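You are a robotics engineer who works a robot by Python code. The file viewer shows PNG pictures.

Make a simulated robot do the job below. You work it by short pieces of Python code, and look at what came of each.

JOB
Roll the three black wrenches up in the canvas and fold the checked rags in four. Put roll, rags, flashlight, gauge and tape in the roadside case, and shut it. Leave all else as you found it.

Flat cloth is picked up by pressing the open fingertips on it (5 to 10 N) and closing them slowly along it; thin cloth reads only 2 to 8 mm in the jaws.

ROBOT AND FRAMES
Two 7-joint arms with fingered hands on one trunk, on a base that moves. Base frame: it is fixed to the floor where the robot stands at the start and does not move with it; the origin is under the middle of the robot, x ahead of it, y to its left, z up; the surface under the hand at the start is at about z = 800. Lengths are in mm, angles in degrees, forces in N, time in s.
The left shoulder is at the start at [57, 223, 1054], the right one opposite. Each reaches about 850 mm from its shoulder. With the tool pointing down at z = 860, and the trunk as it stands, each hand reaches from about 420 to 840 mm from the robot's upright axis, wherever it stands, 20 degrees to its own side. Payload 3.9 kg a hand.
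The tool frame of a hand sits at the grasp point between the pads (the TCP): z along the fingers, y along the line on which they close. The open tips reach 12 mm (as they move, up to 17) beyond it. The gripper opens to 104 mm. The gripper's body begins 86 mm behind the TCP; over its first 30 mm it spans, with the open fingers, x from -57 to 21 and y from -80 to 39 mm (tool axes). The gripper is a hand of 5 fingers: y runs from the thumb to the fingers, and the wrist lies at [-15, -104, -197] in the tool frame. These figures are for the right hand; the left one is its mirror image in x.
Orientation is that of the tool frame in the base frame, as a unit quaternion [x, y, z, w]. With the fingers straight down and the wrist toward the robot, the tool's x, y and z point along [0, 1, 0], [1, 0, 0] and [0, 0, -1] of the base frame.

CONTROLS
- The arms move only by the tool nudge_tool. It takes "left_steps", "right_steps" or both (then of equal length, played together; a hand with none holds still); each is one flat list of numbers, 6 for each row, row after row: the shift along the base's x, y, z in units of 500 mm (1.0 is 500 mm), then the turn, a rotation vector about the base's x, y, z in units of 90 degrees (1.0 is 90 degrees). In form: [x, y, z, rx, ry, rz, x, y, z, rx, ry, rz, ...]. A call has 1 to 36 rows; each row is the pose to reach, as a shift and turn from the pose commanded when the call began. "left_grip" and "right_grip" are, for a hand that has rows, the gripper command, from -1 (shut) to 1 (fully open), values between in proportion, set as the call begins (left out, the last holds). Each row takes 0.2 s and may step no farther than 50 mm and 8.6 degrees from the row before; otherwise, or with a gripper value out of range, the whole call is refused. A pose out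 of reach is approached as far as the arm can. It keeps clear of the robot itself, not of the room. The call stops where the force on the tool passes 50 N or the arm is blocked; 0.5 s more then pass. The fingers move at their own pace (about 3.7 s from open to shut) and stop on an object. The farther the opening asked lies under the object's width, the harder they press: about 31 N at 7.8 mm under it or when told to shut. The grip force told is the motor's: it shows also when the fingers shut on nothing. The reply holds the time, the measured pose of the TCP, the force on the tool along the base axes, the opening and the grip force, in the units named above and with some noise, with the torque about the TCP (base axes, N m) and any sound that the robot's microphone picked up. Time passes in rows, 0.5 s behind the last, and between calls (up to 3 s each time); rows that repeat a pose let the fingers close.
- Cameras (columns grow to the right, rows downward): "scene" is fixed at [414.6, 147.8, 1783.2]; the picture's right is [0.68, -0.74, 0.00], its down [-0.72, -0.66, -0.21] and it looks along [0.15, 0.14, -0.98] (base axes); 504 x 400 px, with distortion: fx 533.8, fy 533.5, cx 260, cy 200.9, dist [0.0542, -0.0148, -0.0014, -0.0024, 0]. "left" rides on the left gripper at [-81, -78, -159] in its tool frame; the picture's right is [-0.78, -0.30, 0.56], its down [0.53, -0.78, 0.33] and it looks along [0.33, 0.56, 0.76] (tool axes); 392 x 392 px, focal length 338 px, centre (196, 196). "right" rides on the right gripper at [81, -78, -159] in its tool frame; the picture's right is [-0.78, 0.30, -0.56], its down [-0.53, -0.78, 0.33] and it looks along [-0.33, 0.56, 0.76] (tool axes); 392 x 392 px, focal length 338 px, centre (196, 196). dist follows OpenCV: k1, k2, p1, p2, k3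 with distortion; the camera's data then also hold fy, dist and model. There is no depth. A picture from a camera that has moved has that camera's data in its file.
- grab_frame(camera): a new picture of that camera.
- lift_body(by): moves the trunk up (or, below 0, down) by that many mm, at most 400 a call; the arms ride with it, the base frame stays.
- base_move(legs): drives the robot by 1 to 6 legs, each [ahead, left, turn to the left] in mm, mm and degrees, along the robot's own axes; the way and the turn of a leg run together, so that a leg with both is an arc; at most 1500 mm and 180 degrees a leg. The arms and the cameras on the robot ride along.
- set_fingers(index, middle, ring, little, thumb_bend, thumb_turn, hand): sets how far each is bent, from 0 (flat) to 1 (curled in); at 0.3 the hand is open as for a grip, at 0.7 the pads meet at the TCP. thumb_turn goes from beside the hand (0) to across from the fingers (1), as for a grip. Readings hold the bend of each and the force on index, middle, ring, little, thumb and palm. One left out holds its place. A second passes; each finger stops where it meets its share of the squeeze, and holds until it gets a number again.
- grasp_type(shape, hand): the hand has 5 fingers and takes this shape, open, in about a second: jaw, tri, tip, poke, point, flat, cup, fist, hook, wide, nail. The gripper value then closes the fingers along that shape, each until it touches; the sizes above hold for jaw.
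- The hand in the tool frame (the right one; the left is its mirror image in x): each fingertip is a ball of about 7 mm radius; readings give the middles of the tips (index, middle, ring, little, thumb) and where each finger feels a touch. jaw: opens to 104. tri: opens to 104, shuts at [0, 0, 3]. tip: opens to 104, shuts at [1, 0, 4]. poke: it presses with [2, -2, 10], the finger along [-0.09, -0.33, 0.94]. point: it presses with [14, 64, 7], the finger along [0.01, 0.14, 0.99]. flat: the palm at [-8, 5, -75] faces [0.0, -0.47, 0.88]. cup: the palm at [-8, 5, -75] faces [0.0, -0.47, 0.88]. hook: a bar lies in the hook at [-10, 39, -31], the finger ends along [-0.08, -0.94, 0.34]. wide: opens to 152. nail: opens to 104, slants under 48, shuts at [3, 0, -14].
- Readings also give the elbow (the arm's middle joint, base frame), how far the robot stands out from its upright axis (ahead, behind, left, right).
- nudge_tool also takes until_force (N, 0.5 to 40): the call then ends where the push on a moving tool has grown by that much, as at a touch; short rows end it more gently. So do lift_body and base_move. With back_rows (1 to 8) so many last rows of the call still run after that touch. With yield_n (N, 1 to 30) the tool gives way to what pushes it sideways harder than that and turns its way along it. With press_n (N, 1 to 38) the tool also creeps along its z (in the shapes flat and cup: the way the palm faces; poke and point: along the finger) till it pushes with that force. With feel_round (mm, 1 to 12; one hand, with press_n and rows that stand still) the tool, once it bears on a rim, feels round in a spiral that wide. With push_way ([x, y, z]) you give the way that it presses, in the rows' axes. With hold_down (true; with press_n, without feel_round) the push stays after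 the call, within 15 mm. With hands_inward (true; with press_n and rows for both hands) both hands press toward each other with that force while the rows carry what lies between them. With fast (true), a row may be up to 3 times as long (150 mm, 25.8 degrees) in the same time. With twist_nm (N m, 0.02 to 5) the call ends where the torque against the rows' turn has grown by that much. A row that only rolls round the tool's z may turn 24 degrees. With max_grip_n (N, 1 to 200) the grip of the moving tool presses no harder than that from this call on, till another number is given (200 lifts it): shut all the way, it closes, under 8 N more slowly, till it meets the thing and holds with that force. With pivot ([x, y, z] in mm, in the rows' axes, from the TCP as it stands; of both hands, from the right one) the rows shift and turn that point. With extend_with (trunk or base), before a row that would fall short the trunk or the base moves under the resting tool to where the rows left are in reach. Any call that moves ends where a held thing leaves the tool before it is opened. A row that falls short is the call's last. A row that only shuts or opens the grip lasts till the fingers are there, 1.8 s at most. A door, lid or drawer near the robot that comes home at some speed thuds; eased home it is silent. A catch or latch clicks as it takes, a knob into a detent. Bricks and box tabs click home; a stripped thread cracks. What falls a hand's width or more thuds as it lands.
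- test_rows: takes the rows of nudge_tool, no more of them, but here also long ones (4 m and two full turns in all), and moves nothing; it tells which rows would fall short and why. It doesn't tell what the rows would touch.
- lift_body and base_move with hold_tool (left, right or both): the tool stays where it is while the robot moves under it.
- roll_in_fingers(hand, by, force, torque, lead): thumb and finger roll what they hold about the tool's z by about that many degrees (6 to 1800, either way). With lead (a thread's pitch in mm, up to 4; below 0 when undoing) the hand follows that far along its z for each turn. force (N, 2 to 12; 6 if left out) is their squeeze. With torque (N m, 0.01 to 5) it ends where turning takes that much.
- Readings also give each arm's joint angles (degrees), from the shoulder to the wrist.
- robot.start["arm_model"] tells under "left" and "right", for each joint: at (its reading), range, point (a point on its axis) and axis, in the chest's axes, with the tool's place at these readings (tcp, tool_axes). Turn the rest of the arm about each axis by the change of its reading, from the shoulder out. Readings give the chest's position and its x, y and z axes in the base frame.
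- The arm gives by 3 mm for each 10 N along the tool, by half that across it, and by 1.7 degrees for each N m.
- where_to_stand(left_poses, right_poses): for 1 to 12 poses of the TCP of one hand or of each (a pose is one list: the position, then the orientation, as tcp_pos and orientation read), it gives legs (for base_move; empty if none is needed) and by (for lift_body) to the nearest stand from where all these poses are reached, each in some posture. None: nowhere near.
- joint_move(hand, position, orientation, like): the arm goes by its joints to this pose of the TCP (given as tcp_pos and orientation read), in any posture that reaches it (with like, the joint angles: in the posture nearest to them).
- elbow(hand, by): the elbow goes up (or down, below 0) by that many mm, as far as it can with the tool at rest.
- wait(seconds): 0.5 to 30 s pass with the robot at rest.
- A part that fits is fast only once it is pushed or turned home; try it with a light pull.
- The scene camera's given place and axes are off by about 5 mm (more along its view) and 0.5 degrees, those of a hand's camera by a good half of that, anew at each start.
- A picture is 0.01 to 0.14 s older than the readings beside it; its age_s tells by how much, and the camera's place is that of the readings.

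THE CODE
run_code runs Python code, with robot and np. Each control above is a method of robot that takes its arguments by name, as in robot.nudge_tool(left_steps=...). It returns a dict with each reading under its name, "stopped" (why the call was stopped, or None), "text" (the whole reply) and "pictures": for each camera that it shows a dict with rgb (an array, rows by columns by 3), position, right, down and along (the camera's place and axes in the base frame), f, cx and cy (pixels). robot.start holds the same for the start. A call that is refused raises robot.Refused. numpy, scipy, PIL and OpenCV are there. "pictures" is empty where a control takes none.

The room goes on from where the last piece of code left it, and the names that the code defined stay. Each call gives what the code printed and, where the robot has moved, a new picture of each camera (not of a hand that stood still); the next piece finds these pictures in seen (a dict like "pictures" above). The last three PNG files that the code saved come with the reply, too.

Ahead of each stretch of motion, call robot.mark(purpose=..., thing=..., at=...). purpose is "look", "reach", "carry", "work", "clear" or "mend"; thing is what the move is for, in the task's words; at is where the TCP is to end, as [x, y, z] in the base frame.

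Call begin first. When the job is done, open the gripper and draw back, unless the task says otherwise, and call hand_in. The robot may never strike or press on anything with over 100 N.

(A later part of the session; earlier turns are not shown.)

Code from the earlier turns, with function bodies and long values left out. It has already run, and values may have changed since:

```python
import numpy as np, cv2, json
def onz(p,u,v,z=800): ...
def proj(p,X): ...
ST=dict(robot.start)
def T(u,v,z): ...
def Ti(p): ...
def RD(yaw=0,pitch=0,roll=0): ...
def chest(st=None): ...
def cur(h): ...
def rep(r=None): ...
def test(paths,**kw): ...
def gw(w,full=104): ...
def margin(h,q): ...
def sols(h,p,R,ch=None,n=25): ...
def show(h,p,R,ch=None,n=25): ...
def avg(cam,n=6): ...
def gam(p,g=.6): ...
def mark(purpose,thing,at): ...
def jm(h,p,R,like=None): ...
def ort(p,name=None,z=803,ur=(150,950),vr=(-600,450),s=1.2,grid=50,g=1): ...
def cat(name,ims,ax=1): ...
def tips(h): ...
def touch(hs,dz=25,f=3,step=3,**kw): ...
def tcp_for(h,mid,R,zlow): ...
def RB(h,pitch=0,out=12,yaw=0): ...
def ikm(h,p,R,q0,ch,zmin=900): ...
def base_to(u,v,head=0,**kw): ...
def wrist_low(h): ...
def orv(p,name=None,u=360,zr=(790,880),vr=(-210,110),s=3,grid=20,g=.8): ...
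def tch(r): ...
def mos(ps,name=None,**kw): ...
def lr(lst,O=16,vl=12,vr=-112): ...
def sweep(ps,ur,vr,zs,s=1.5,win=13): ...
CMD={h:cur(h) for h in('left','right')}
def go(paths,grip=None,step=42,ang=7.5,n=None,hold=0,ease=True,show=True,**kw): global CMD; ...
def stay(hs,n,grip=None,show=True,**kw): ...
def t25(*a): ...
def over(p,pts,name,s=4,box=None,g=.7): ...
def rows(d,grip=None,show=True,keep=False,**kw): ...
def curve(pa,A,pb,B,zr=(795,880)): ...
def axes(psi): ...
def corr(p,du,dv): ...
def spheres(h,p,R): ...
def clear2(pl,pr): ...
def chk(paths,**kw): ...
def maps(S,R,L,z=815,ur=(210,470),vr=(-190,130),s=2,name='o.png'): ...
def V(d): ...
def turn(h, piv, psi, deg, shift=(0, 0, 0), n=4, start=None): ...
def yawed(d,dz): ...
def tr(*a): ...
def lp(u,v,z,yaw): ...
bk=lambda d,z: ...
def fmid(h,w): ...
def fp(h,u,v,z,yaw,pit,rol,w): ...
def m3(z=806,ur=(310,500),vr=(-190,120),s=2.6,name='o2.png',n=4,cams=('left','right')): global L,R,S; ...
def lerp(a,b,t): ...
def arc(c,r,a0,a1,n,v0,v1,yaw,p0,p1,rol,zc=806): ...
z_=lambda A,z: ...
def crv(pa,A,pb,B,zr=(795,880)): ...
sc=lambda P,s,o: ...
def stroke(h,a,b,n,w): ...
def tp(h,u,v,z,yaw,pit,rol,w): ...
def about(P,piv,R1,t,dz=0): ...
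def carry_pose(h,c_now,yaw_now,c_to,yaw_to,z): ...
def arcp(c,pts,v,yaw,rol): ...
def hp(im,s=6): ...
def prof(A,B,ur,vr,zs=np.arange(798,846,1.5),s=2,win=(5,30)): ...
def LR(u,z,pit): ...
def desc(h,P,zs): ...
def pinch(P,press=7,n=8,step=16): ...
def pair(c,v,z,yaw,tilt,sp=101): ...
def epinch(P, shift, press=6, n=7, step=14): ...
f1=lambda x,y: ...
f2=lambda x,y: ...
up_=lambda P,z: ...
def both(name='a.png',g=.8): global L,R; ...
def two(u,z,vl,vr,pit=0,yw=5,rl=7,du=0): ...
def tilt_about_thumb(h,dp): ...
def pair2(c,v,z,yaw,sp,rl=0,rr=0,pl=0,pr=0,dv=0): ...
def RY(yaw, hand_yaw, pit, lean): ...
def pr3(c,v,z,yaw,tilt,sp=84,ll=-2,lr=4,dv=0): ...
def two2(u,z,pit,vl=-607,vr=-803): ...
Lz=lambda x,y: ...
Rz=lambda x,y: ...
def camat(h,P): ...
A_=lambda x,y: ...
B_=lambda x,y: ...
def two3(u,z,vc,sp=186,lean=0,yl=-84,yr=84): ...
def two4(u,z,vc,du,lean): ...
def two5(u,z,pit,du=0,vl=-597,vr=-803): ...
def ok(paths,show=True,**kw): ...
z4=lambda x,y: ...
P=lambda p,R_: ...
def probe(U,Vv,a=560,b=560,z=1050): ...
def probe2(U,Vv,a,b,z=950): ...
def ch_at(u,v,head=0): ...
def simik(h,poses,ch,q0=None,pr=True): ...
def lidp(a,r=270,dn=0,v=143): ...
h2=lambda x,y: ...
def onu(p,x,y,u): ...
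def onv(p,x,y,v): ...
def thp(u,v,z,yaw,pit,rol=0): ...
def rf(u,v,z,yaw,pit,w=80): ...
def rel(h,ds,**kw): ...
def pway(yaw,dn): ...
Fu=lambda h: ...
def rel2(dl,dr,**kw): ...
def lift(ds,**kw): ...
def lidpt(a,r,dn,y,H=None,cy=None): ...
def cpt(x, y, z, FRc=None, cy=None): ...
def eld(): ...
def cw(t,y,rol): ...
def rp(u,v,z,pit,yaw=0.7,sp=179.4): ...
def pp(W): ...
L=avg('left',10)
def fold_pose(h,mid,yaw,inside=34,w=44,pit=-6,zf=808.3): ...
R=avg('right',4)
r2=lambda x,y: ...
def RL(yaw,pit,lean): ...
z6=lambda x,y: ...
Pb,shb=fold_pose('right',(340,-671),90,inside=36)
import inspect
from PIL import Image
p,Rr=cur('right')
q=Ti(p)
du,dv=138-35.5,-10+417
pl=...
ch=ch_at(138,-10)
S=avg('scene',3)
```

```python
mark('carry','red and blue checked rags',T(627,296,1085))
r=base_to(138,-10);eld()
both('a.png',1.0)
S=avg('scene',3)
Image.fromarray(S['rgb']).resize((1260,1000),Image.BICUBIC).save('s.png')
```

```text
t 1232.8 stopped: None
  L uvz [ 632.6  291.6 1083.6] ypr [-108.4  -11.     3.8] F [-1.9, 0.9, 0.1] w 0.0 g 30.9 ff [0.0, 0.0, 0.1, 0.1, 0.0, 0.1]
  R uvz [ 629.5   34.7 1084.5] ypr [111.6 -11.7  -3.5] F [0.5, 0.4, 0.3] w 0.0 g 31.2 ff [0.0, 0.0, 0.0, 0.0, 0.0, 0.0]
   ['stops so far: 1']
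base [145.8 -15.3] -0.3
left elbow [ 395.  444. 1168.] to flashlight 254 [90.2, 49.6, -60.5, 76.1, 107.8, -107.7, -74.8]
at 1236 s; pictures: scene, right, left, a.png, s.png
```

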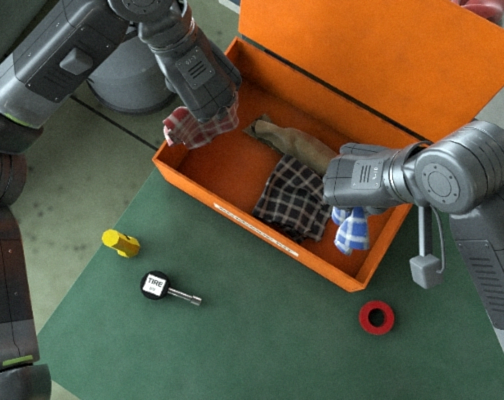

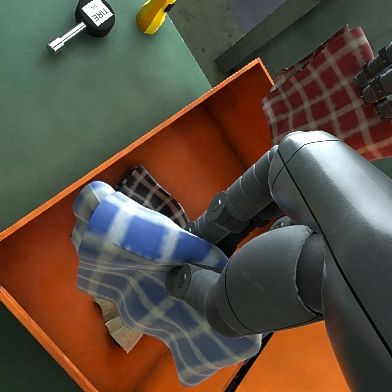

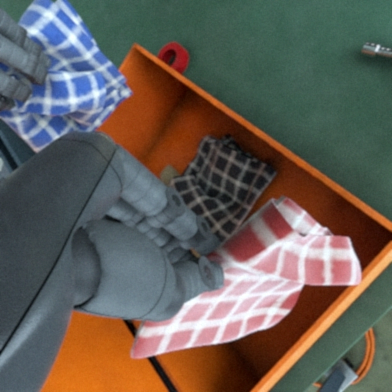

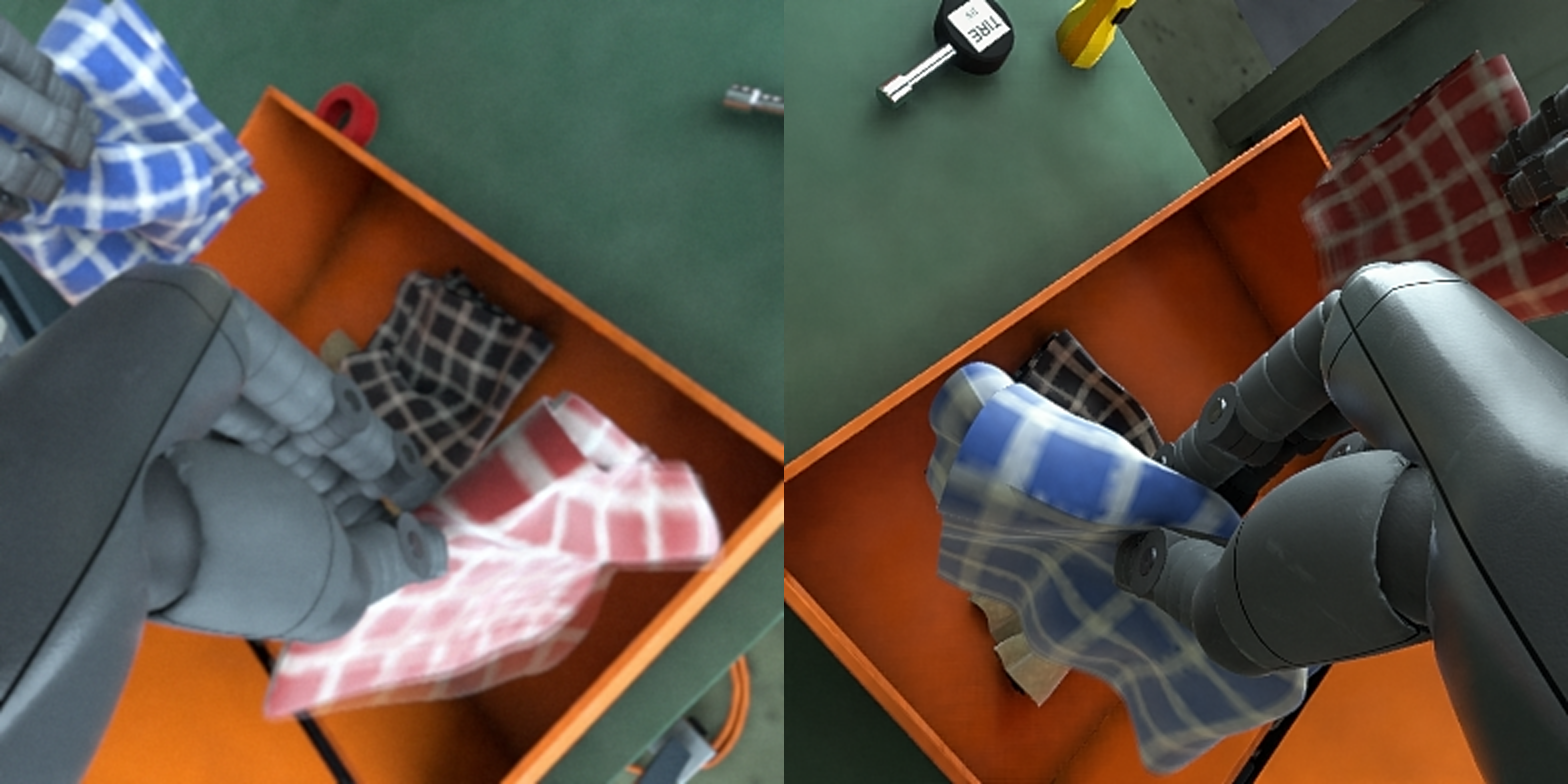

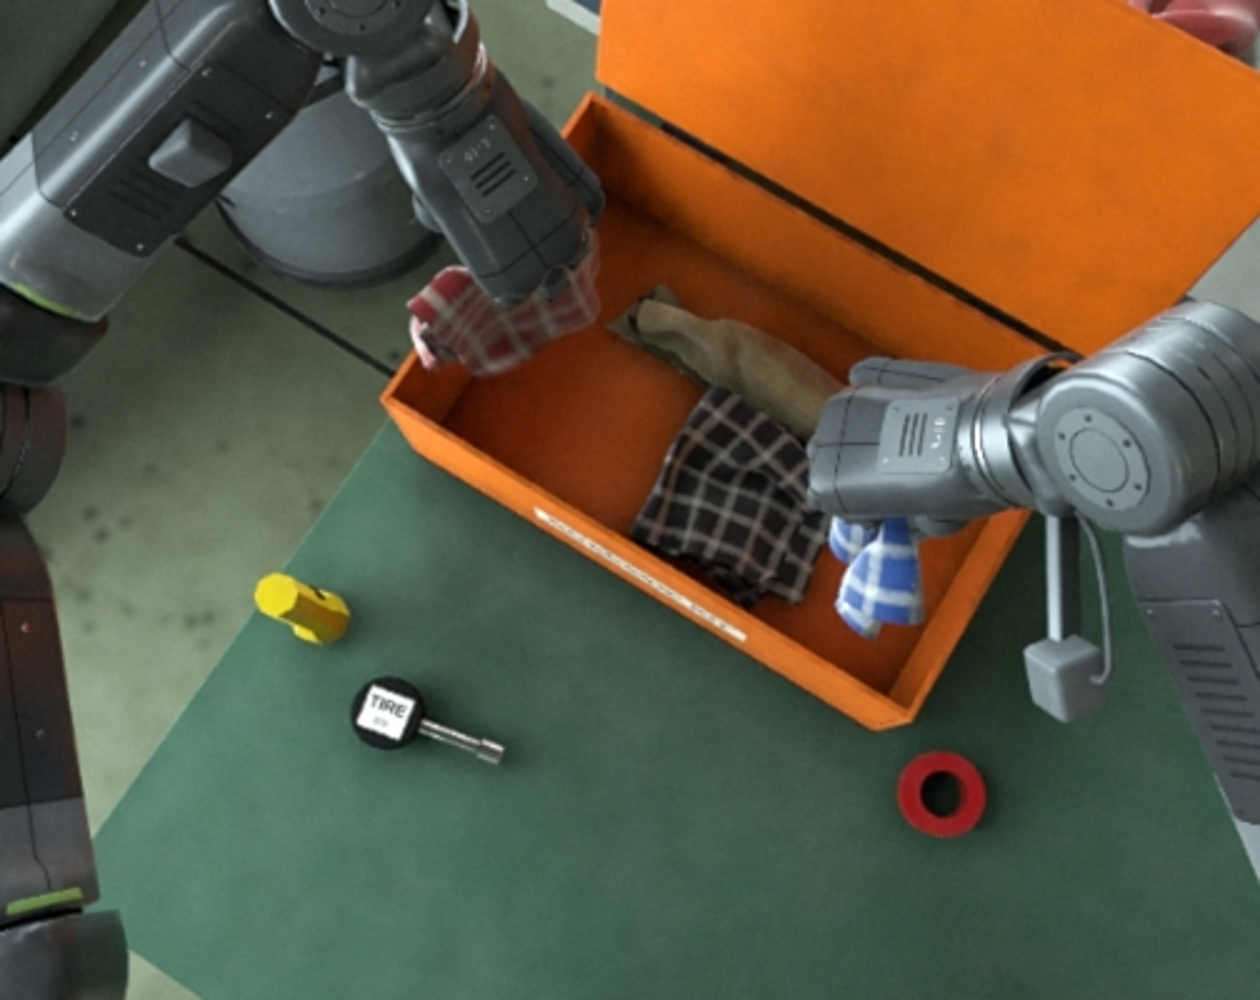

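```python
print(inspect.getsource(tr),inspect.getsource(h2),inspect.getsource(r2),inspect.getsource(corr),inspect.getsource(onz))
Sc=corr(S,5,-8)
def crop(p,x0,y0,x1,y1,s,g=1.0):
    im=cv2.resize(gam(p,g)['rgb'][y0:y1,x0:x1],None,fx=s,fy=s,interpolation=cv2.INTER_CUBIC).copy()
    for x in range((x0//10+1)*10,x1,10):
        cv2.line(im,(int((x-x0+.5)*s),0),(int((x-x0+.5)*s),6),(255,255,0),1)
        if x%20==0: cv2.putText(im,str(x),(int((x-x0+.5)*s)-12,18),0,.4,(255,255,0),1)
    for y in range((y0//10+1)*10,y1,10):
        cv2.line(im,(0,int((y-y0+.5)*s)),(6,int((y-y0+.5)*s)),(255,255,0),1)
        if y%20==0: cv2.putText(im,str(y),(8,int((y-y0+.5)*s)+4),0,.4,(255,255,0),1)
    return im
cat('c.png',[crop(S,150,70,260,170,6,.7),crop(R,245,10,392,177,4,.55)])
cat('d.png',[crop(S,310,180,400,270,6,.8),crop(L,0,0,150,160,4,1)])
```

```text
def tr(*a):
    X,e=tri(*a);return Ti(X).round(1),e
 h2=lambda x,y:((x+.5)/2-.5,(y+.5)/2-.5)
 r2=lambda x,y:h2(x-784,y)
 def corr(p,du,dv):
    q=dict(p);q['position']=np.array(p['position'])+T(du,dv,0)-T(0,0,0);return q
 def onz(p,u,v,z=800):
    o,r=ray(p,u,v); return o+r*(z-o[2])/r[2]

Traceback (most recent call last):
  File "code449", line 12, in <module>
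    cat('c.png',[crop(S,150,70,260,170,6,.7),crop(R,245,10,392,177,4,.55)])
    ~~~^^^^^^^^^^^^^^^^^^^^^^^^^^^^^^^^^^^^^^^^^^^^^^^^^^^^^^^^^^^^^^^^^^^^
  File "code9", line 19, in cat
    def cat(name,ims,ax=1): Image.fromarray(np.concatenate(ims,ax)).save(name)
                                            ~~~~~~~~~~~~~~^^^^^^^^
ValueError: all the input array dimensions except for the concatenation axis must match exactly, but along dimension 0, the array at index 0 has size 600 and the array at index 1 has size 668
at 1236 s; pictures: none, as the robot has not moved
```

```python
cat('c.png',[crop(S,150,70,260,170,7,.7),crop(R,245,10,392,185,4,.55)])
cat('d.png',[crop(S,310,180,400,280,7,.8),crop(L,0,0,150,175,4,1)])
cat('e.png',[crop(L,120,180,380,380,3,1.3),crop(R,60,170,280,390,3,.8)[:600]])
```

```text
at 1236 s; pictures: c.png, d.png, e.png
```

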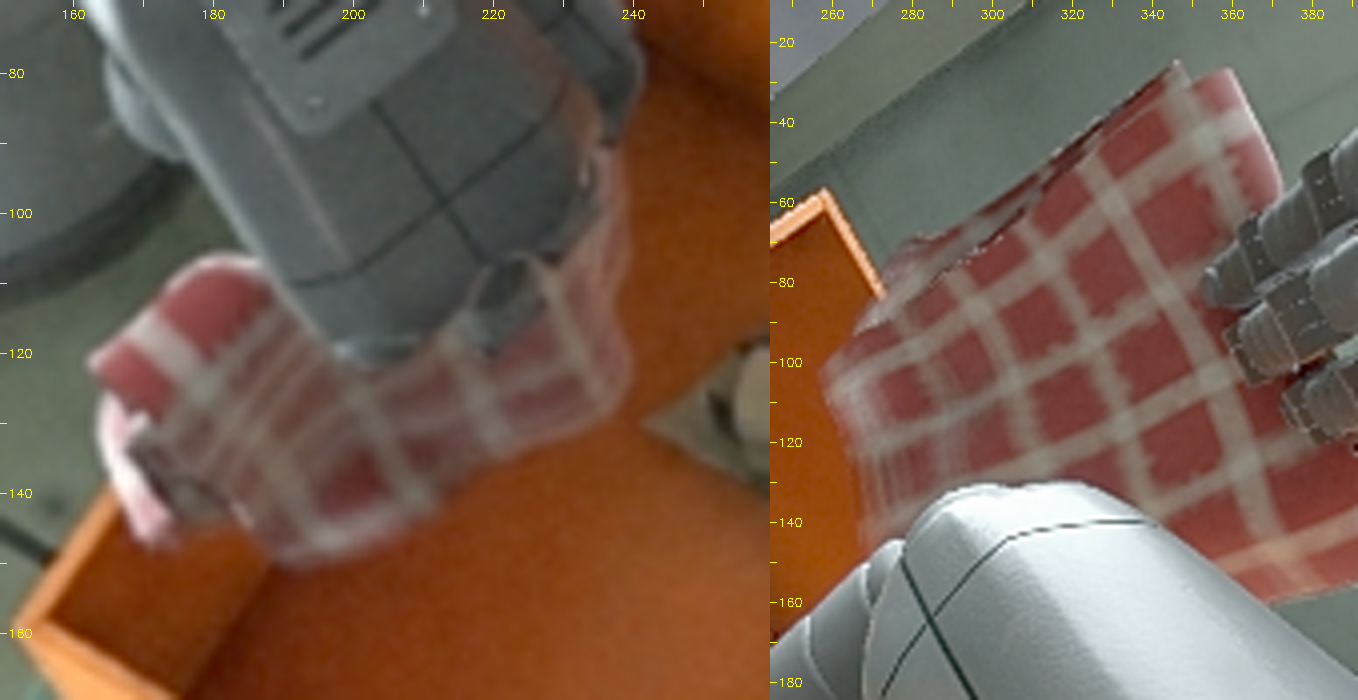

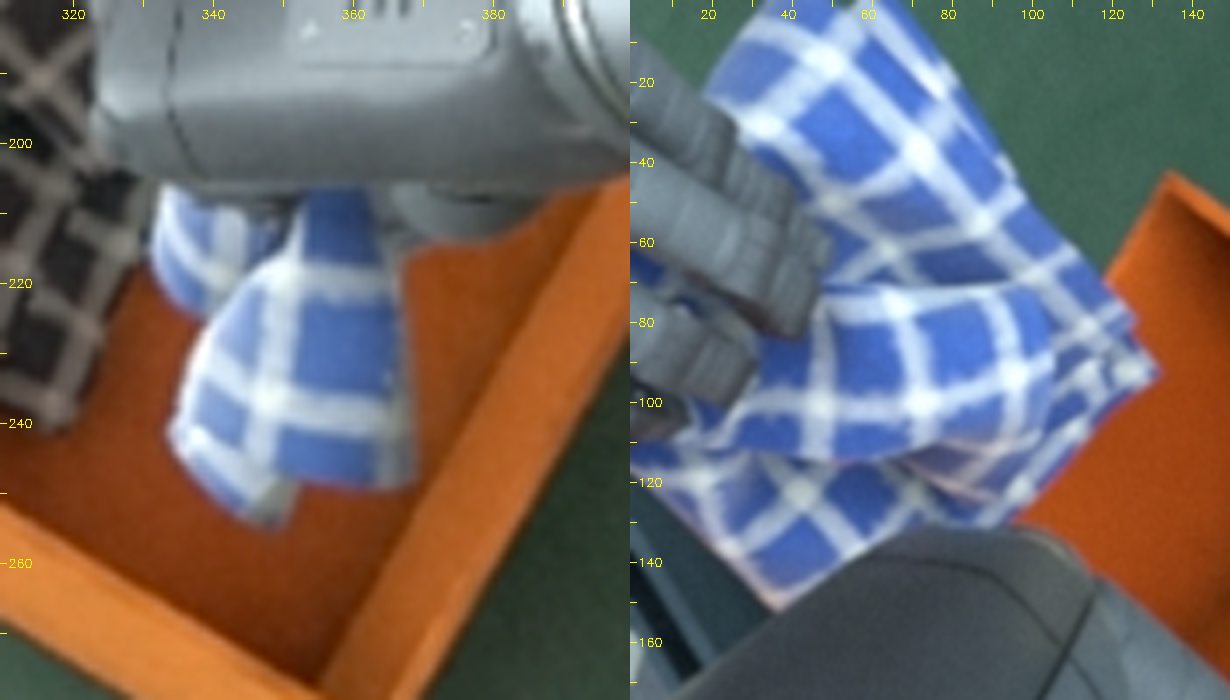

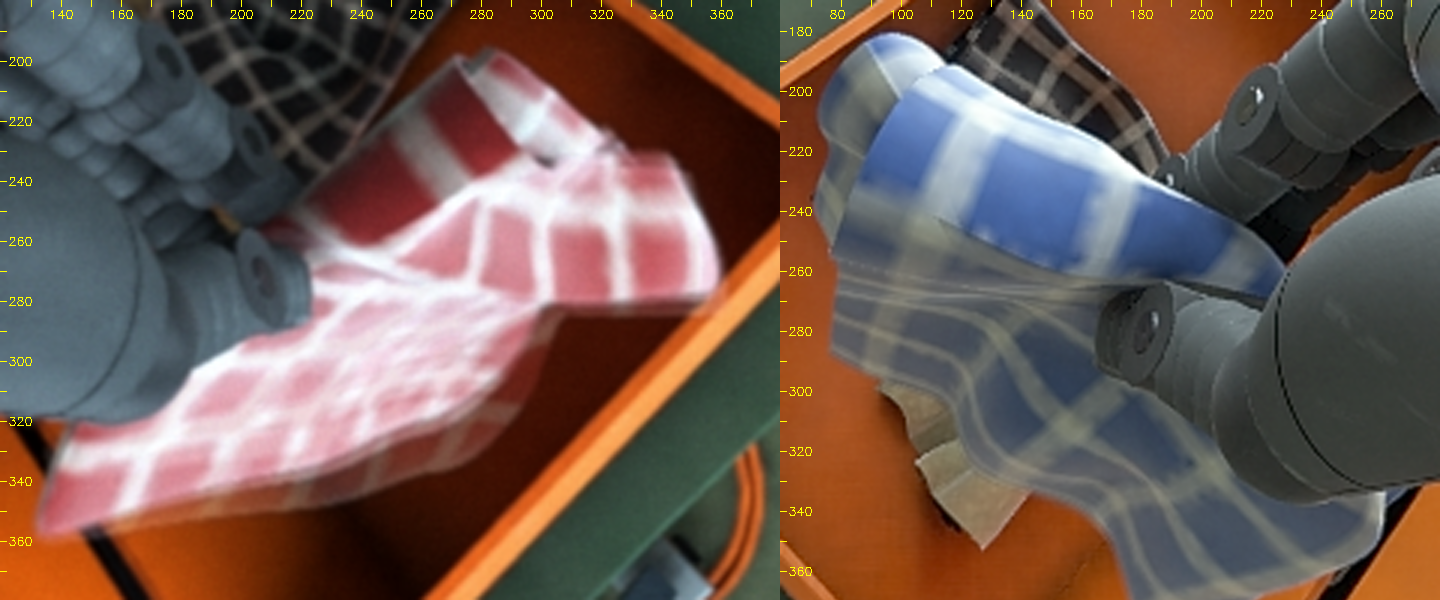

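```python
print('red top near',tr((L,273,199),(R,359,27),(Sc,162.5,121)))
print('red top near2',tr((L,283,196),(R,346,25)))
print('red bot near',tr((L,343,232),(R,280,70),(Sc,171,147)), tr((L,343,232),(Sc,171,147)))
print('red bot near b',tr((R,258,102),(Sc,191,150)))
for z in [960,975,1000,1040]:
    print(z,'far',Ti(onz(L,133,357,z)).round(),'mid',Ti(onz(L,270,334,z)).round(),'B',Ti(onz(L,359,280,z)).round(),'S1',Ti(onz(Sc,191,150,z)).round(),'S2',Ti(onz(Sc,238,126,z)).round())
print('blue top near',tr((R,100,182),(Sc,333,241)), tr((R,115,191),(Sc,348,247)))
for z in [950,965,980,1000]:
    print(z,'nb',Ti(onz(L,131,93,z)).round(),'fb',Ti(onz(L,37,152,z)).round(),'R nb',Ti(onz(R,76,297,z)).round(),'R fb',Ti(onz(R,187,386,z)).round(),'bulge',Ti(onz(L,104,100,z)).round())
print(tr((L,37,152),(R,187,386)), tr((L,131,93),(R,76,297)))
```

```text
red top near (array([ 582.5,  307.5, 1091.9]), [5.0, 3.3, 5.1])
red top near2 (array([ 575.8,  303.5, 1081.1]), [0.4, 0.4])
red bot near (array([579.8, 319.3, 981. ]), [2.6, 1.8, 2.3]) (array([579.8, 319.4, 974.3]), [1.7, 1.7])
red bot near b (array([599.9, 297.6, 946.9]), [0.4, 0.4])
960 far [822. 245. 960.] mid [684. 329. 960.] B [600. 349. 960.] S1 [597. 294. 960.] S2 [671. 252. 960.]
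975 far [808. 251. 975.] mid [678. 331. 975.] B [598. 350. 975.] S1 [594. 290. 975.] S2 [667. 249. 975.]
1000 far [ 785.  262. 1000.] mid [ 667.  334. 1000.] B [ 594.  351. 1000.] S1 [ 589.  283. 1000.] S2 [ 660.  243. 1000.]
1040 far [ 749.  278. 1040.] mid [ 650.  339. 1040.] B [ 588.  353. 1040.] S1 [ 582.  271. 1040.] S2 [ 649.  234. 1040.]
blue top near (array([ 570.6,   28.8, 1055.4]), [4.2, 4.2]) (array([ 570.9,   12.8, 1103.5]), [1.6, 1.6])
950 nb [611.  10. 950.] fb [ 782. -104.  950.] R nb [636. -12. 950.] R fb [774.  13. 950.] bulge [643. -29. 950.]
965 nb [608.  28. 965.] fb [771. -80. 965.] R nb [632. -13. 965.] R fb [764.  10. 965.] bulge [639.  -9. 965.]
980 nb [606.  45. 980.] fb [760. -57. 980.] R nb [628. -15. 980.] R fb [753.   7. 980.] bulge [635.  10. 980.]
1000 nb [ 602.   69. 1000.] fb [ 745.  -26. 1000.] R nb [ 624.  -17. 1000.] R fb [ 739.    4. 1000.] bulge [ 629.   37. 1000.]
(array([ 730.2,    1.2, 1016. ]), [2.0, 2.0]) (array([626.2, -10.2, 936.4]), [12.7, 12.7])
at 1236 s; pictures: none, as the robot has not moved
```

```python
print('L near-right',Ti(onz(L,135,43,940)).round(),'R near-left',Ti(onz(R,258,57,940)).round(),'R near right',Ti(onz(R,-2,237,940)).round())
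print('S near-left',Ti(onz(Sc,152,159,940)).round(),'S near-right',Ti(onz(Sc,364.5,289.5,940)).round(),'S far-left',Ti(onz(Sc,236,36.5,940)).round())
print(tips('left').round())
for nm,p in (('L',L),('R',R),('S',Sc)):
    print(nm,proj(p,np.array([T(*q) for q in tips('left')])).round().tolist())
for q in [(708,296,1085),(700,300,960),(690,270,960),(671,252,960),(684,329,960),(640,290,950)]:
    print(q,[proj(p,np.array([T(*q)])).round().tolist() for p in (L,R,Sc)])
```

```text
L near-right [557. -48. 940.] R near-left [553. 349. 940.] R near right [560. -27. 940.]
S near-left [554. 345. 940.] S near-right [557. -55. 940.] S far-left [811. 347. 940.]
[[ 626.  290. 1077.]
 [ 644.  286. 1079.]
 [ 659.  283. 1085.]
 [ 670.  274. 1099.]
 [ 635.  302. 1082.]]
L [[211.0, 250.0], [188.0, 268.0], [166.0, 283.0], [132.0, 287.0], [212.0, 278.0]]
R [[360.0, 79.0], [368.0, 96.0], [379.0, 109.0], [396.0, 118.0], [374.0, 80.0]]
S [[195.0, 109.0], [204.0, 100.0], [211.0, 91.0], [220.0, 84.0], [190.0, 98.0]]
(708, 296, 1085) [[[133.0, 356.0]], [[405.0, 145.0]], [[222.0, 59.0]]]
(700, 300, 960) [[[236.0, 319.0]], [[304.0, 164.0]], [[223.0, 97.0]]]
(690, 270, 960) [[[221.0, 287.0]], [[289.0, 169.0]], [[235.0, 111.0]]]
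(671, 252, 960) [[[221.0, 259.0]], [[274.0, 164.0]], [[238.0, 126.0]]]
(684, 329, 960) [[[270.0, 333.0]], [[309.0, 142.0]], [[203.0, 96.0]]]
(640, 290, 950) [[[274.0, 263.0]], [[272.0, 131.0]], [[208.0, 132.0]]]
at 1236 s; pictures: none, as the robot has not moved
```

```python
pl={'left':[(T(636,272,1068),RL(-113,-10,-4)),(T(638,272,1000),RL(-117,-12,-4)),(T(638,296,962),RL(-117,-14,-4)),(T(638,303,942),RL(-117,-15,-4))]}
simik('left',pl['left'],chest())
if ok(pl):
    mark('carry','red checked rag',T(643,185,836))
    r=go(pl,step=20);eld()
both('a.png',0.8)
S=avg('scene',3);Sc=corr(S,5,-8)
Image.fromarray(crop(S,140,20,330,240,5,.8)).save('s.png')
```

```text
[ 636.  272. 1068.] q [  89.   47.  -61.   76.  107. -107.  -78.] err 0.0 0.0 elbow [ 405.  436. 1161.] wrist [ 662.  329. 1283.] d 520
[ 638.  272. 1000.] q [  82.   49.  -64.   80.  103. -101.  -84.] err 0.0 0.0 elbow [ 399.  440. 1134.] wrist [ 664.  320. 1217.] d 510
[638. 296. 962.] q [ 79.  51. -65.  80. 100. -98. -88.] err 0.0 0.0 elbow [ 386.  451. 1122.] wrist [ 660.  337. 1181.] d 508
[638. 303. 942.] q [ 77.  52. -66.  80.  99. -96. -89.] err 0.0 0.0 elbow [ 381.  453. 1116.] wrist [ 659.  341. 1162.] d 507
min clear [212  81] 5 rows: every row is in reach
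t 1240.4 stopped: None
  L uvz [637.2 301.2 942.9] ypr [-117.1  -17.     3.4] F [-2.1, 0.7, 0.2] w 0.0 g 30.7 ff [0.1, 0.1, 0.0, 0.0, 0.0, 0.0]
  R uvz [ 629.2   33.4 1084.7] ypr [111.6 -11.6  -3.5] F [0.4, 0.2, 0.2] w 0.0 g 31.3 ff [0.1, 0.0, 0.0, 0.0, 0.1, 0.1]
   ["left joints allow a turn about the tool's z of: [100.0, -170.0]", 'stops so far: 1']
left elbow [ 380.  452. 1116.] to flashlight 215 [76.5, 51.8, -65.4, 81.2, 98.3, -96.4, -88.3]
at 1241 s; pictures: scene, left, a.png, s.png
```

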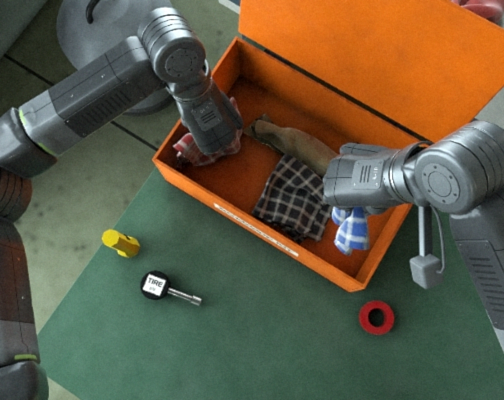

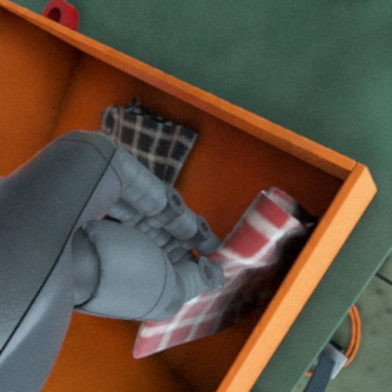

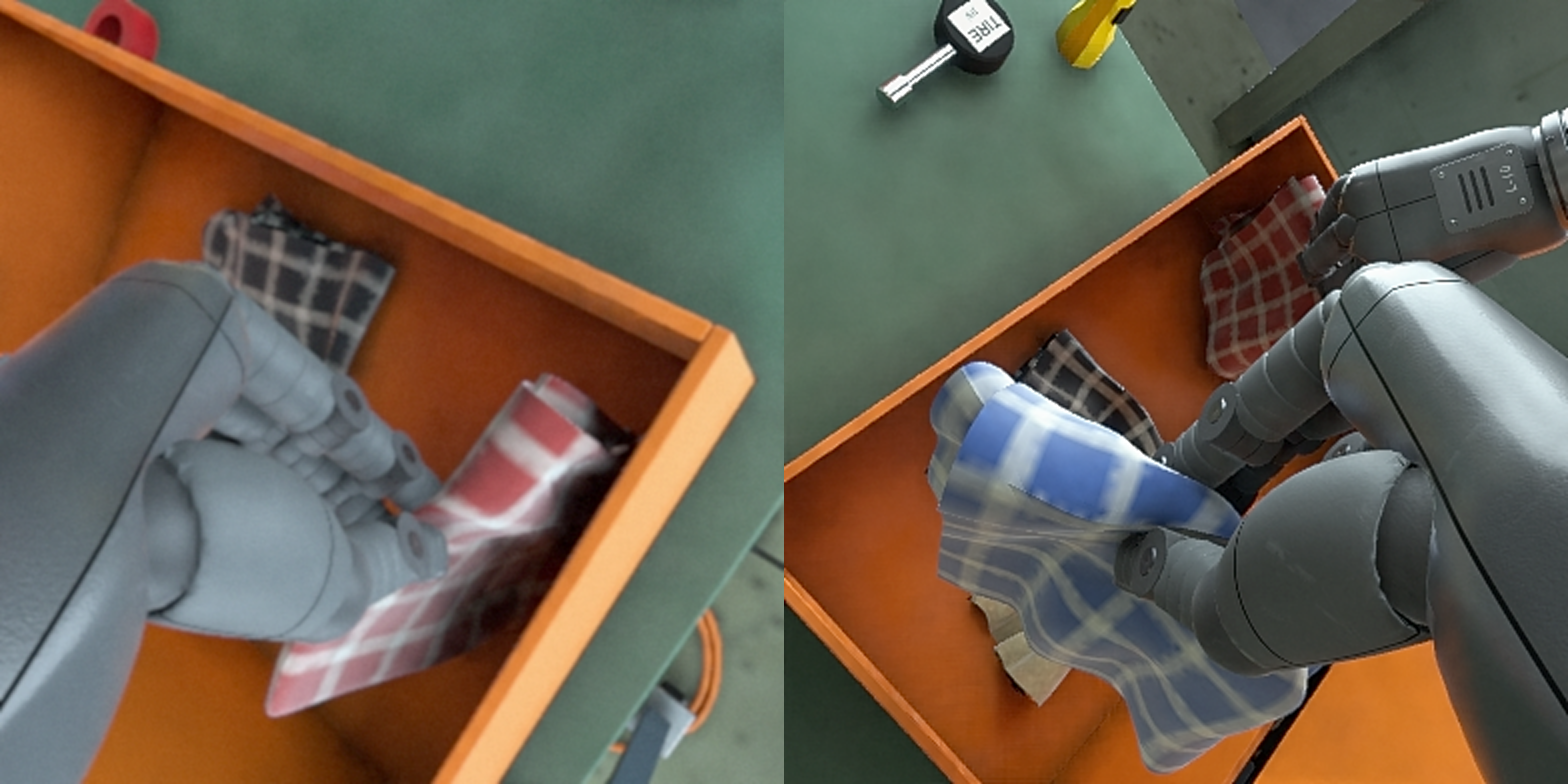

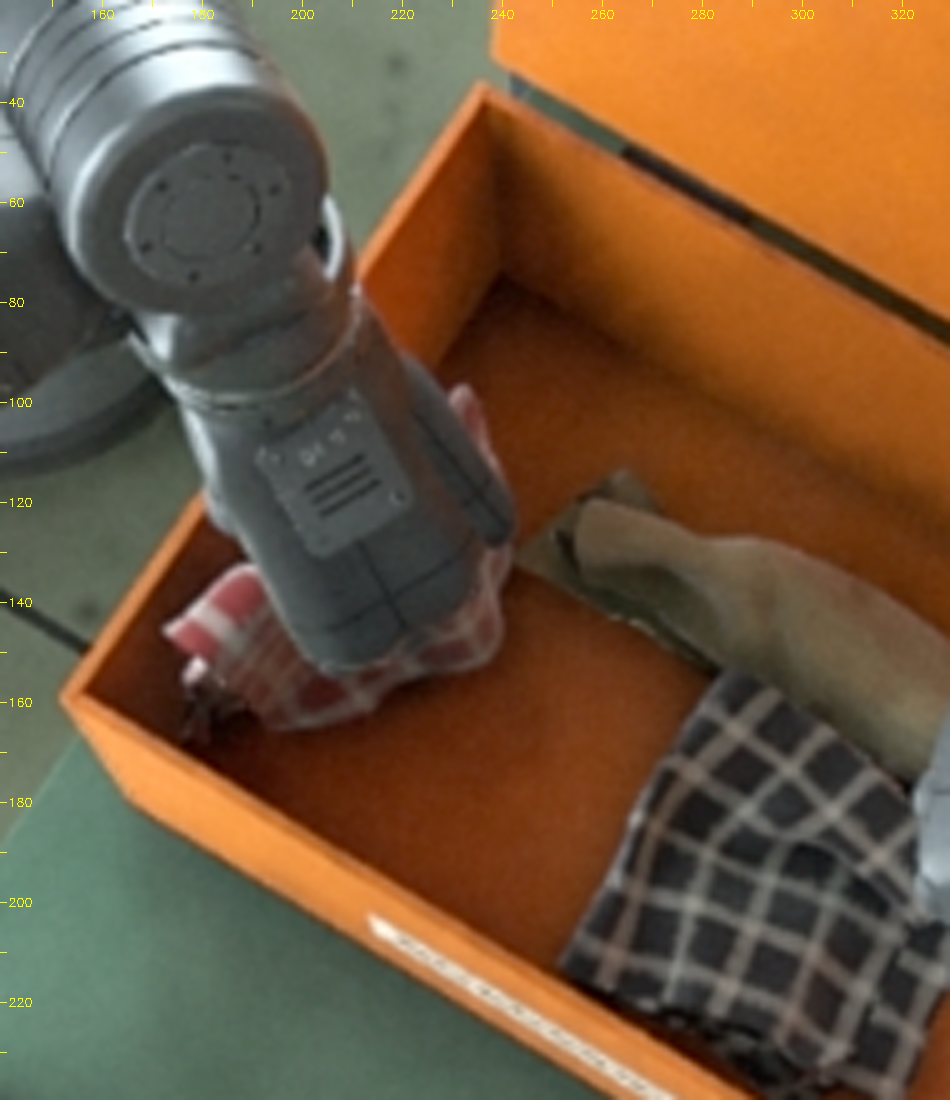

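```python
print(Ti(onz(Sc,195,165,808)).round(),Ti(onz(Sc,238,151,808)).round(),Ti(onz(Sc,178,167,815)).round())
pl={'left':[(T(638,288,922),RL(-115,-17,-4)),(T(638,256,890),RL(-110,-20,-5)),(T(638,218,858),RL(-105,-22,-6))]}
if ok(pl):
    r=go(pl,step=12);eld()
both('a.png',0.7)
S=avg('scene',3);Sc=corr(S,5,-8)
Image.fromarray(crop(S,140,20,330,240,5,.8)).save('s.png')
```

```text
[606. 314. 808.] [672. 260. 808.] [584. 337. 815.]
min clear [152  90] 3 rows: every row is in reach
t 1243.2 stopped: None
  L uvz [638.1 218.  858.1] ypr [-105.1  -23.6    6. ] F [-2.3, 1.3, 0.0] w 0.0 g 31.3 ff [0.0, 0.0, 0.0, 0.0, 0.0, 0.0]
  R uvz [ 629.2   33.5 1084.7] ypr [111.6 -11.6  -3.5] F [0.4, 0.2, 0.0] w 0.0 g 30.8 ff [0.0, 0.0, 0.0, 0.1, 0.1, 0.0]
   ["left joints allow a turn about the tool's z of: [130.0, -200.0]", 'stops so far: 1']
left elbow [ 396.  425. 1078.] to flashlight 166 [69.5, 45.3, -71.3, 90.4, 83.1, -80.5, -63.9]
at 1243 s; pictures: scene, left, a.png, s.png
```

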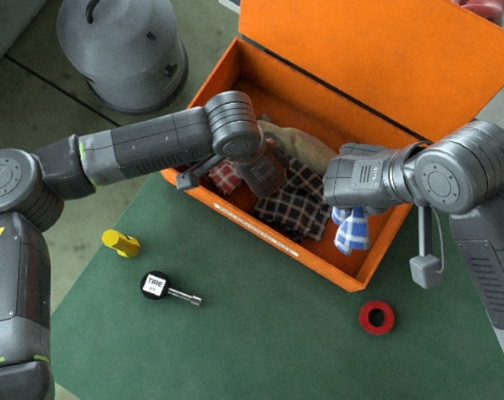

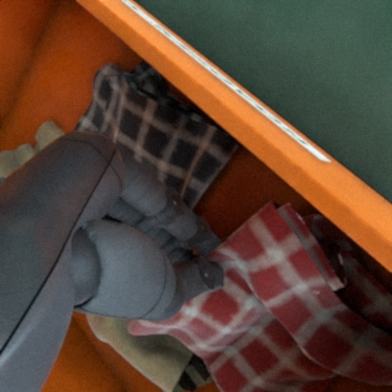

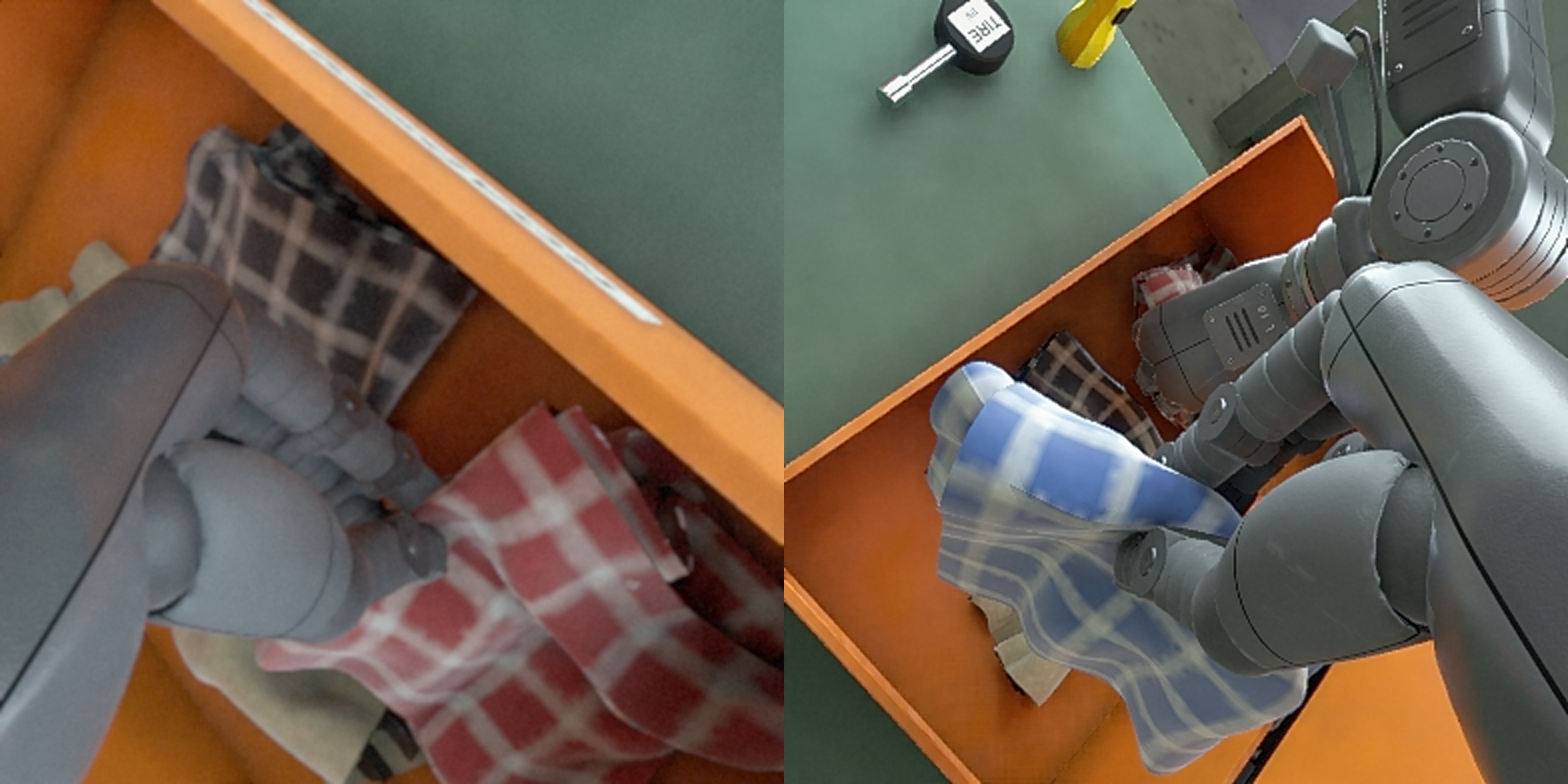

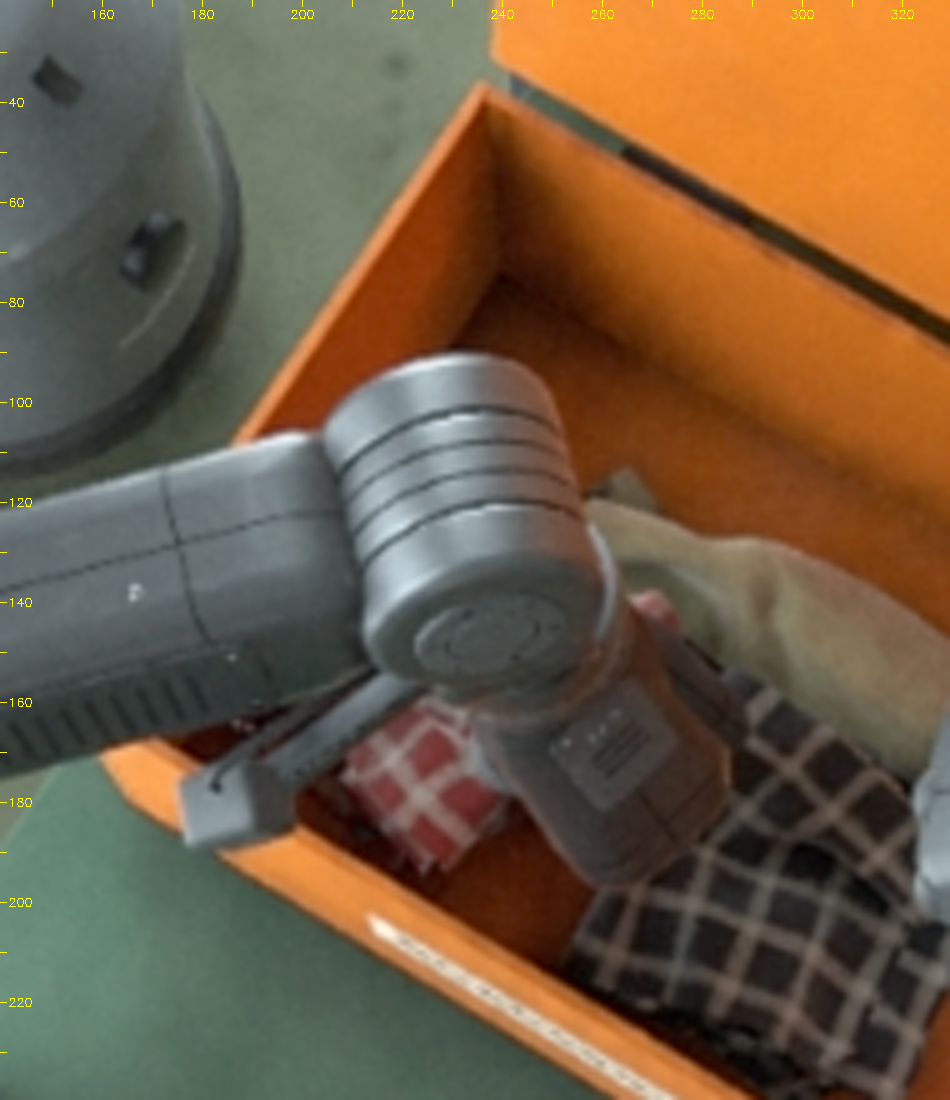

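```python
pl={'left':[(T(640,198,845),RL(-102,-22,-7)),(T(641,180,836),RL(-100,-22,-8))]}
if ok(pl):
    r=go(pl,step=10);eld()
print(tips('left').round())
both('a.png',0.6)
```

```text
min clear [130  62] 2 rows: every row is in reach
t 1244.8 stopped: None
  L uvz [640.7 180.1 836. ] ypr [-100.2  -23.4    7.9] F [-2.1, 1.2, 0.1] w 0.0 g 31.4 ff [0.0, 0.1, 0.0, 0.0, 0.1, 0.0]
  R uvz [ 629.2   33.4 1084.7] ypr [111.6 -11.6  -3.5] F [0.5, 0.2, 0.2] w 0.0 g 31.0 ff [0.1, 0.1, 0.1, 0.1, 0.0, 0.1]
   ["left joints allow a turn about the tool's z of: [140.0, -190.0]", 'stops so far: 1']
left elbow [ 405.  407. 1063.] to flashlight 144 [67.2, 41.3, -72.2, 90.9, 77.6, -76.3, -55.0]
[[635. 178. 829.]
 [653. 177. 832.]
 [668. 175. 839.]
 [679. 166. 853.]
 [642. 191. 837.]]
at 1245 s; pictures: scene, left, a.png
```

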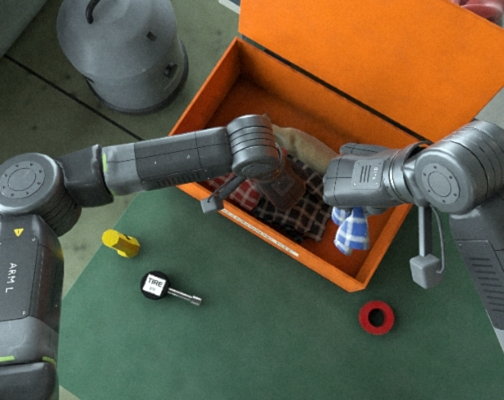

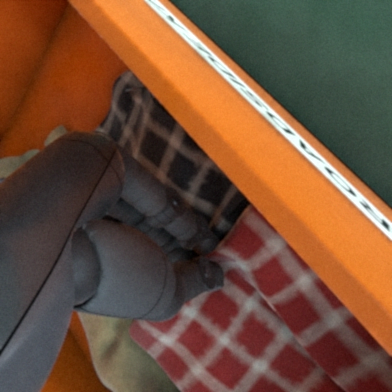

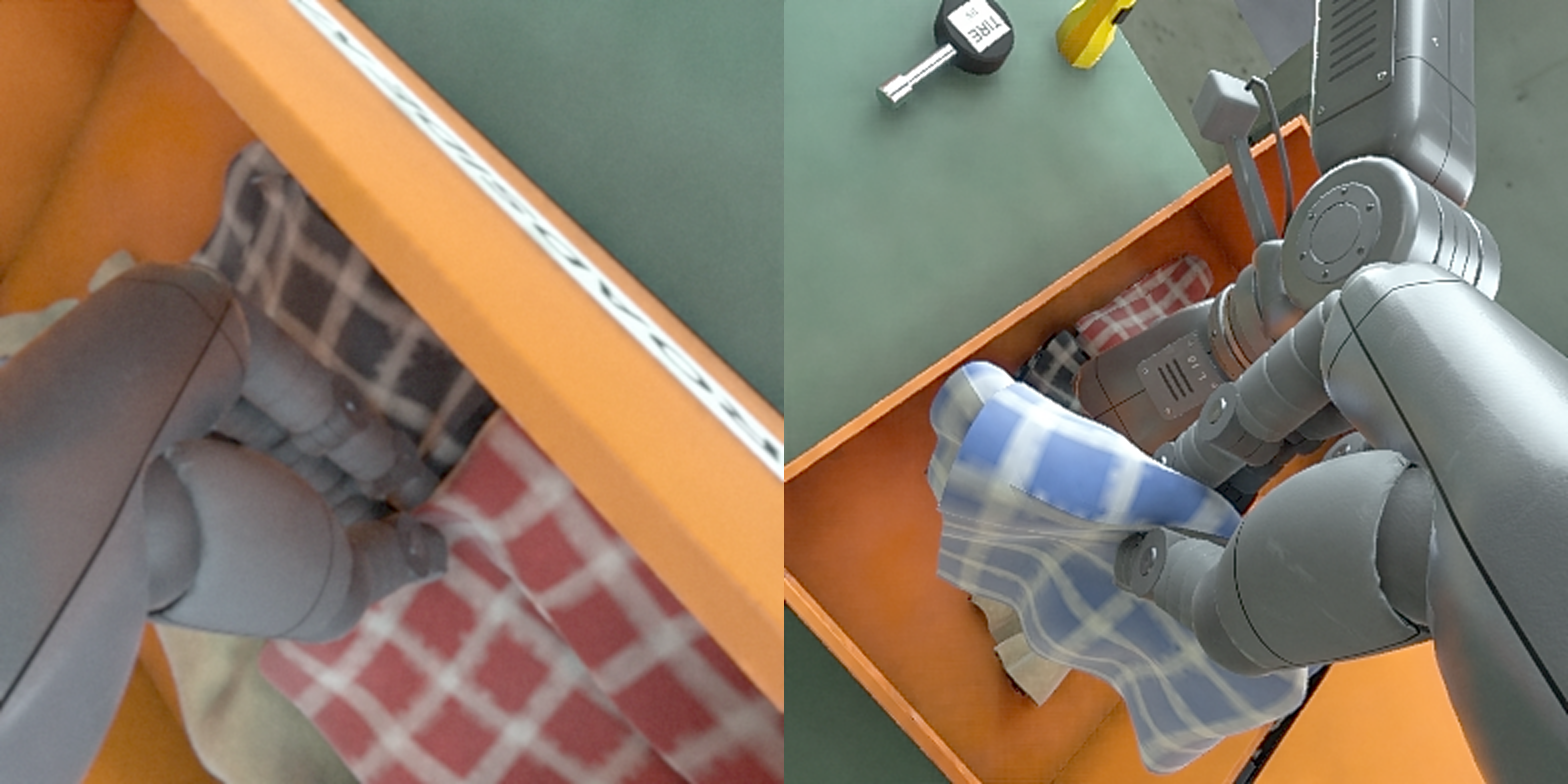

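```python
S=avg('scene',8);Sc=corr(S,5,-8);R=avg('right',6)
cat('c.png',[crop(S,90,215,150,275,12,.8),crop(R,125,0,185,60,12,.8)])
cat('d.png',[crop(S,130,260,210,320,10,.8),crop(R,40,0,120,60,10,.8)])
```

```text
at 1245 s; pictures: c.png, d.png
```

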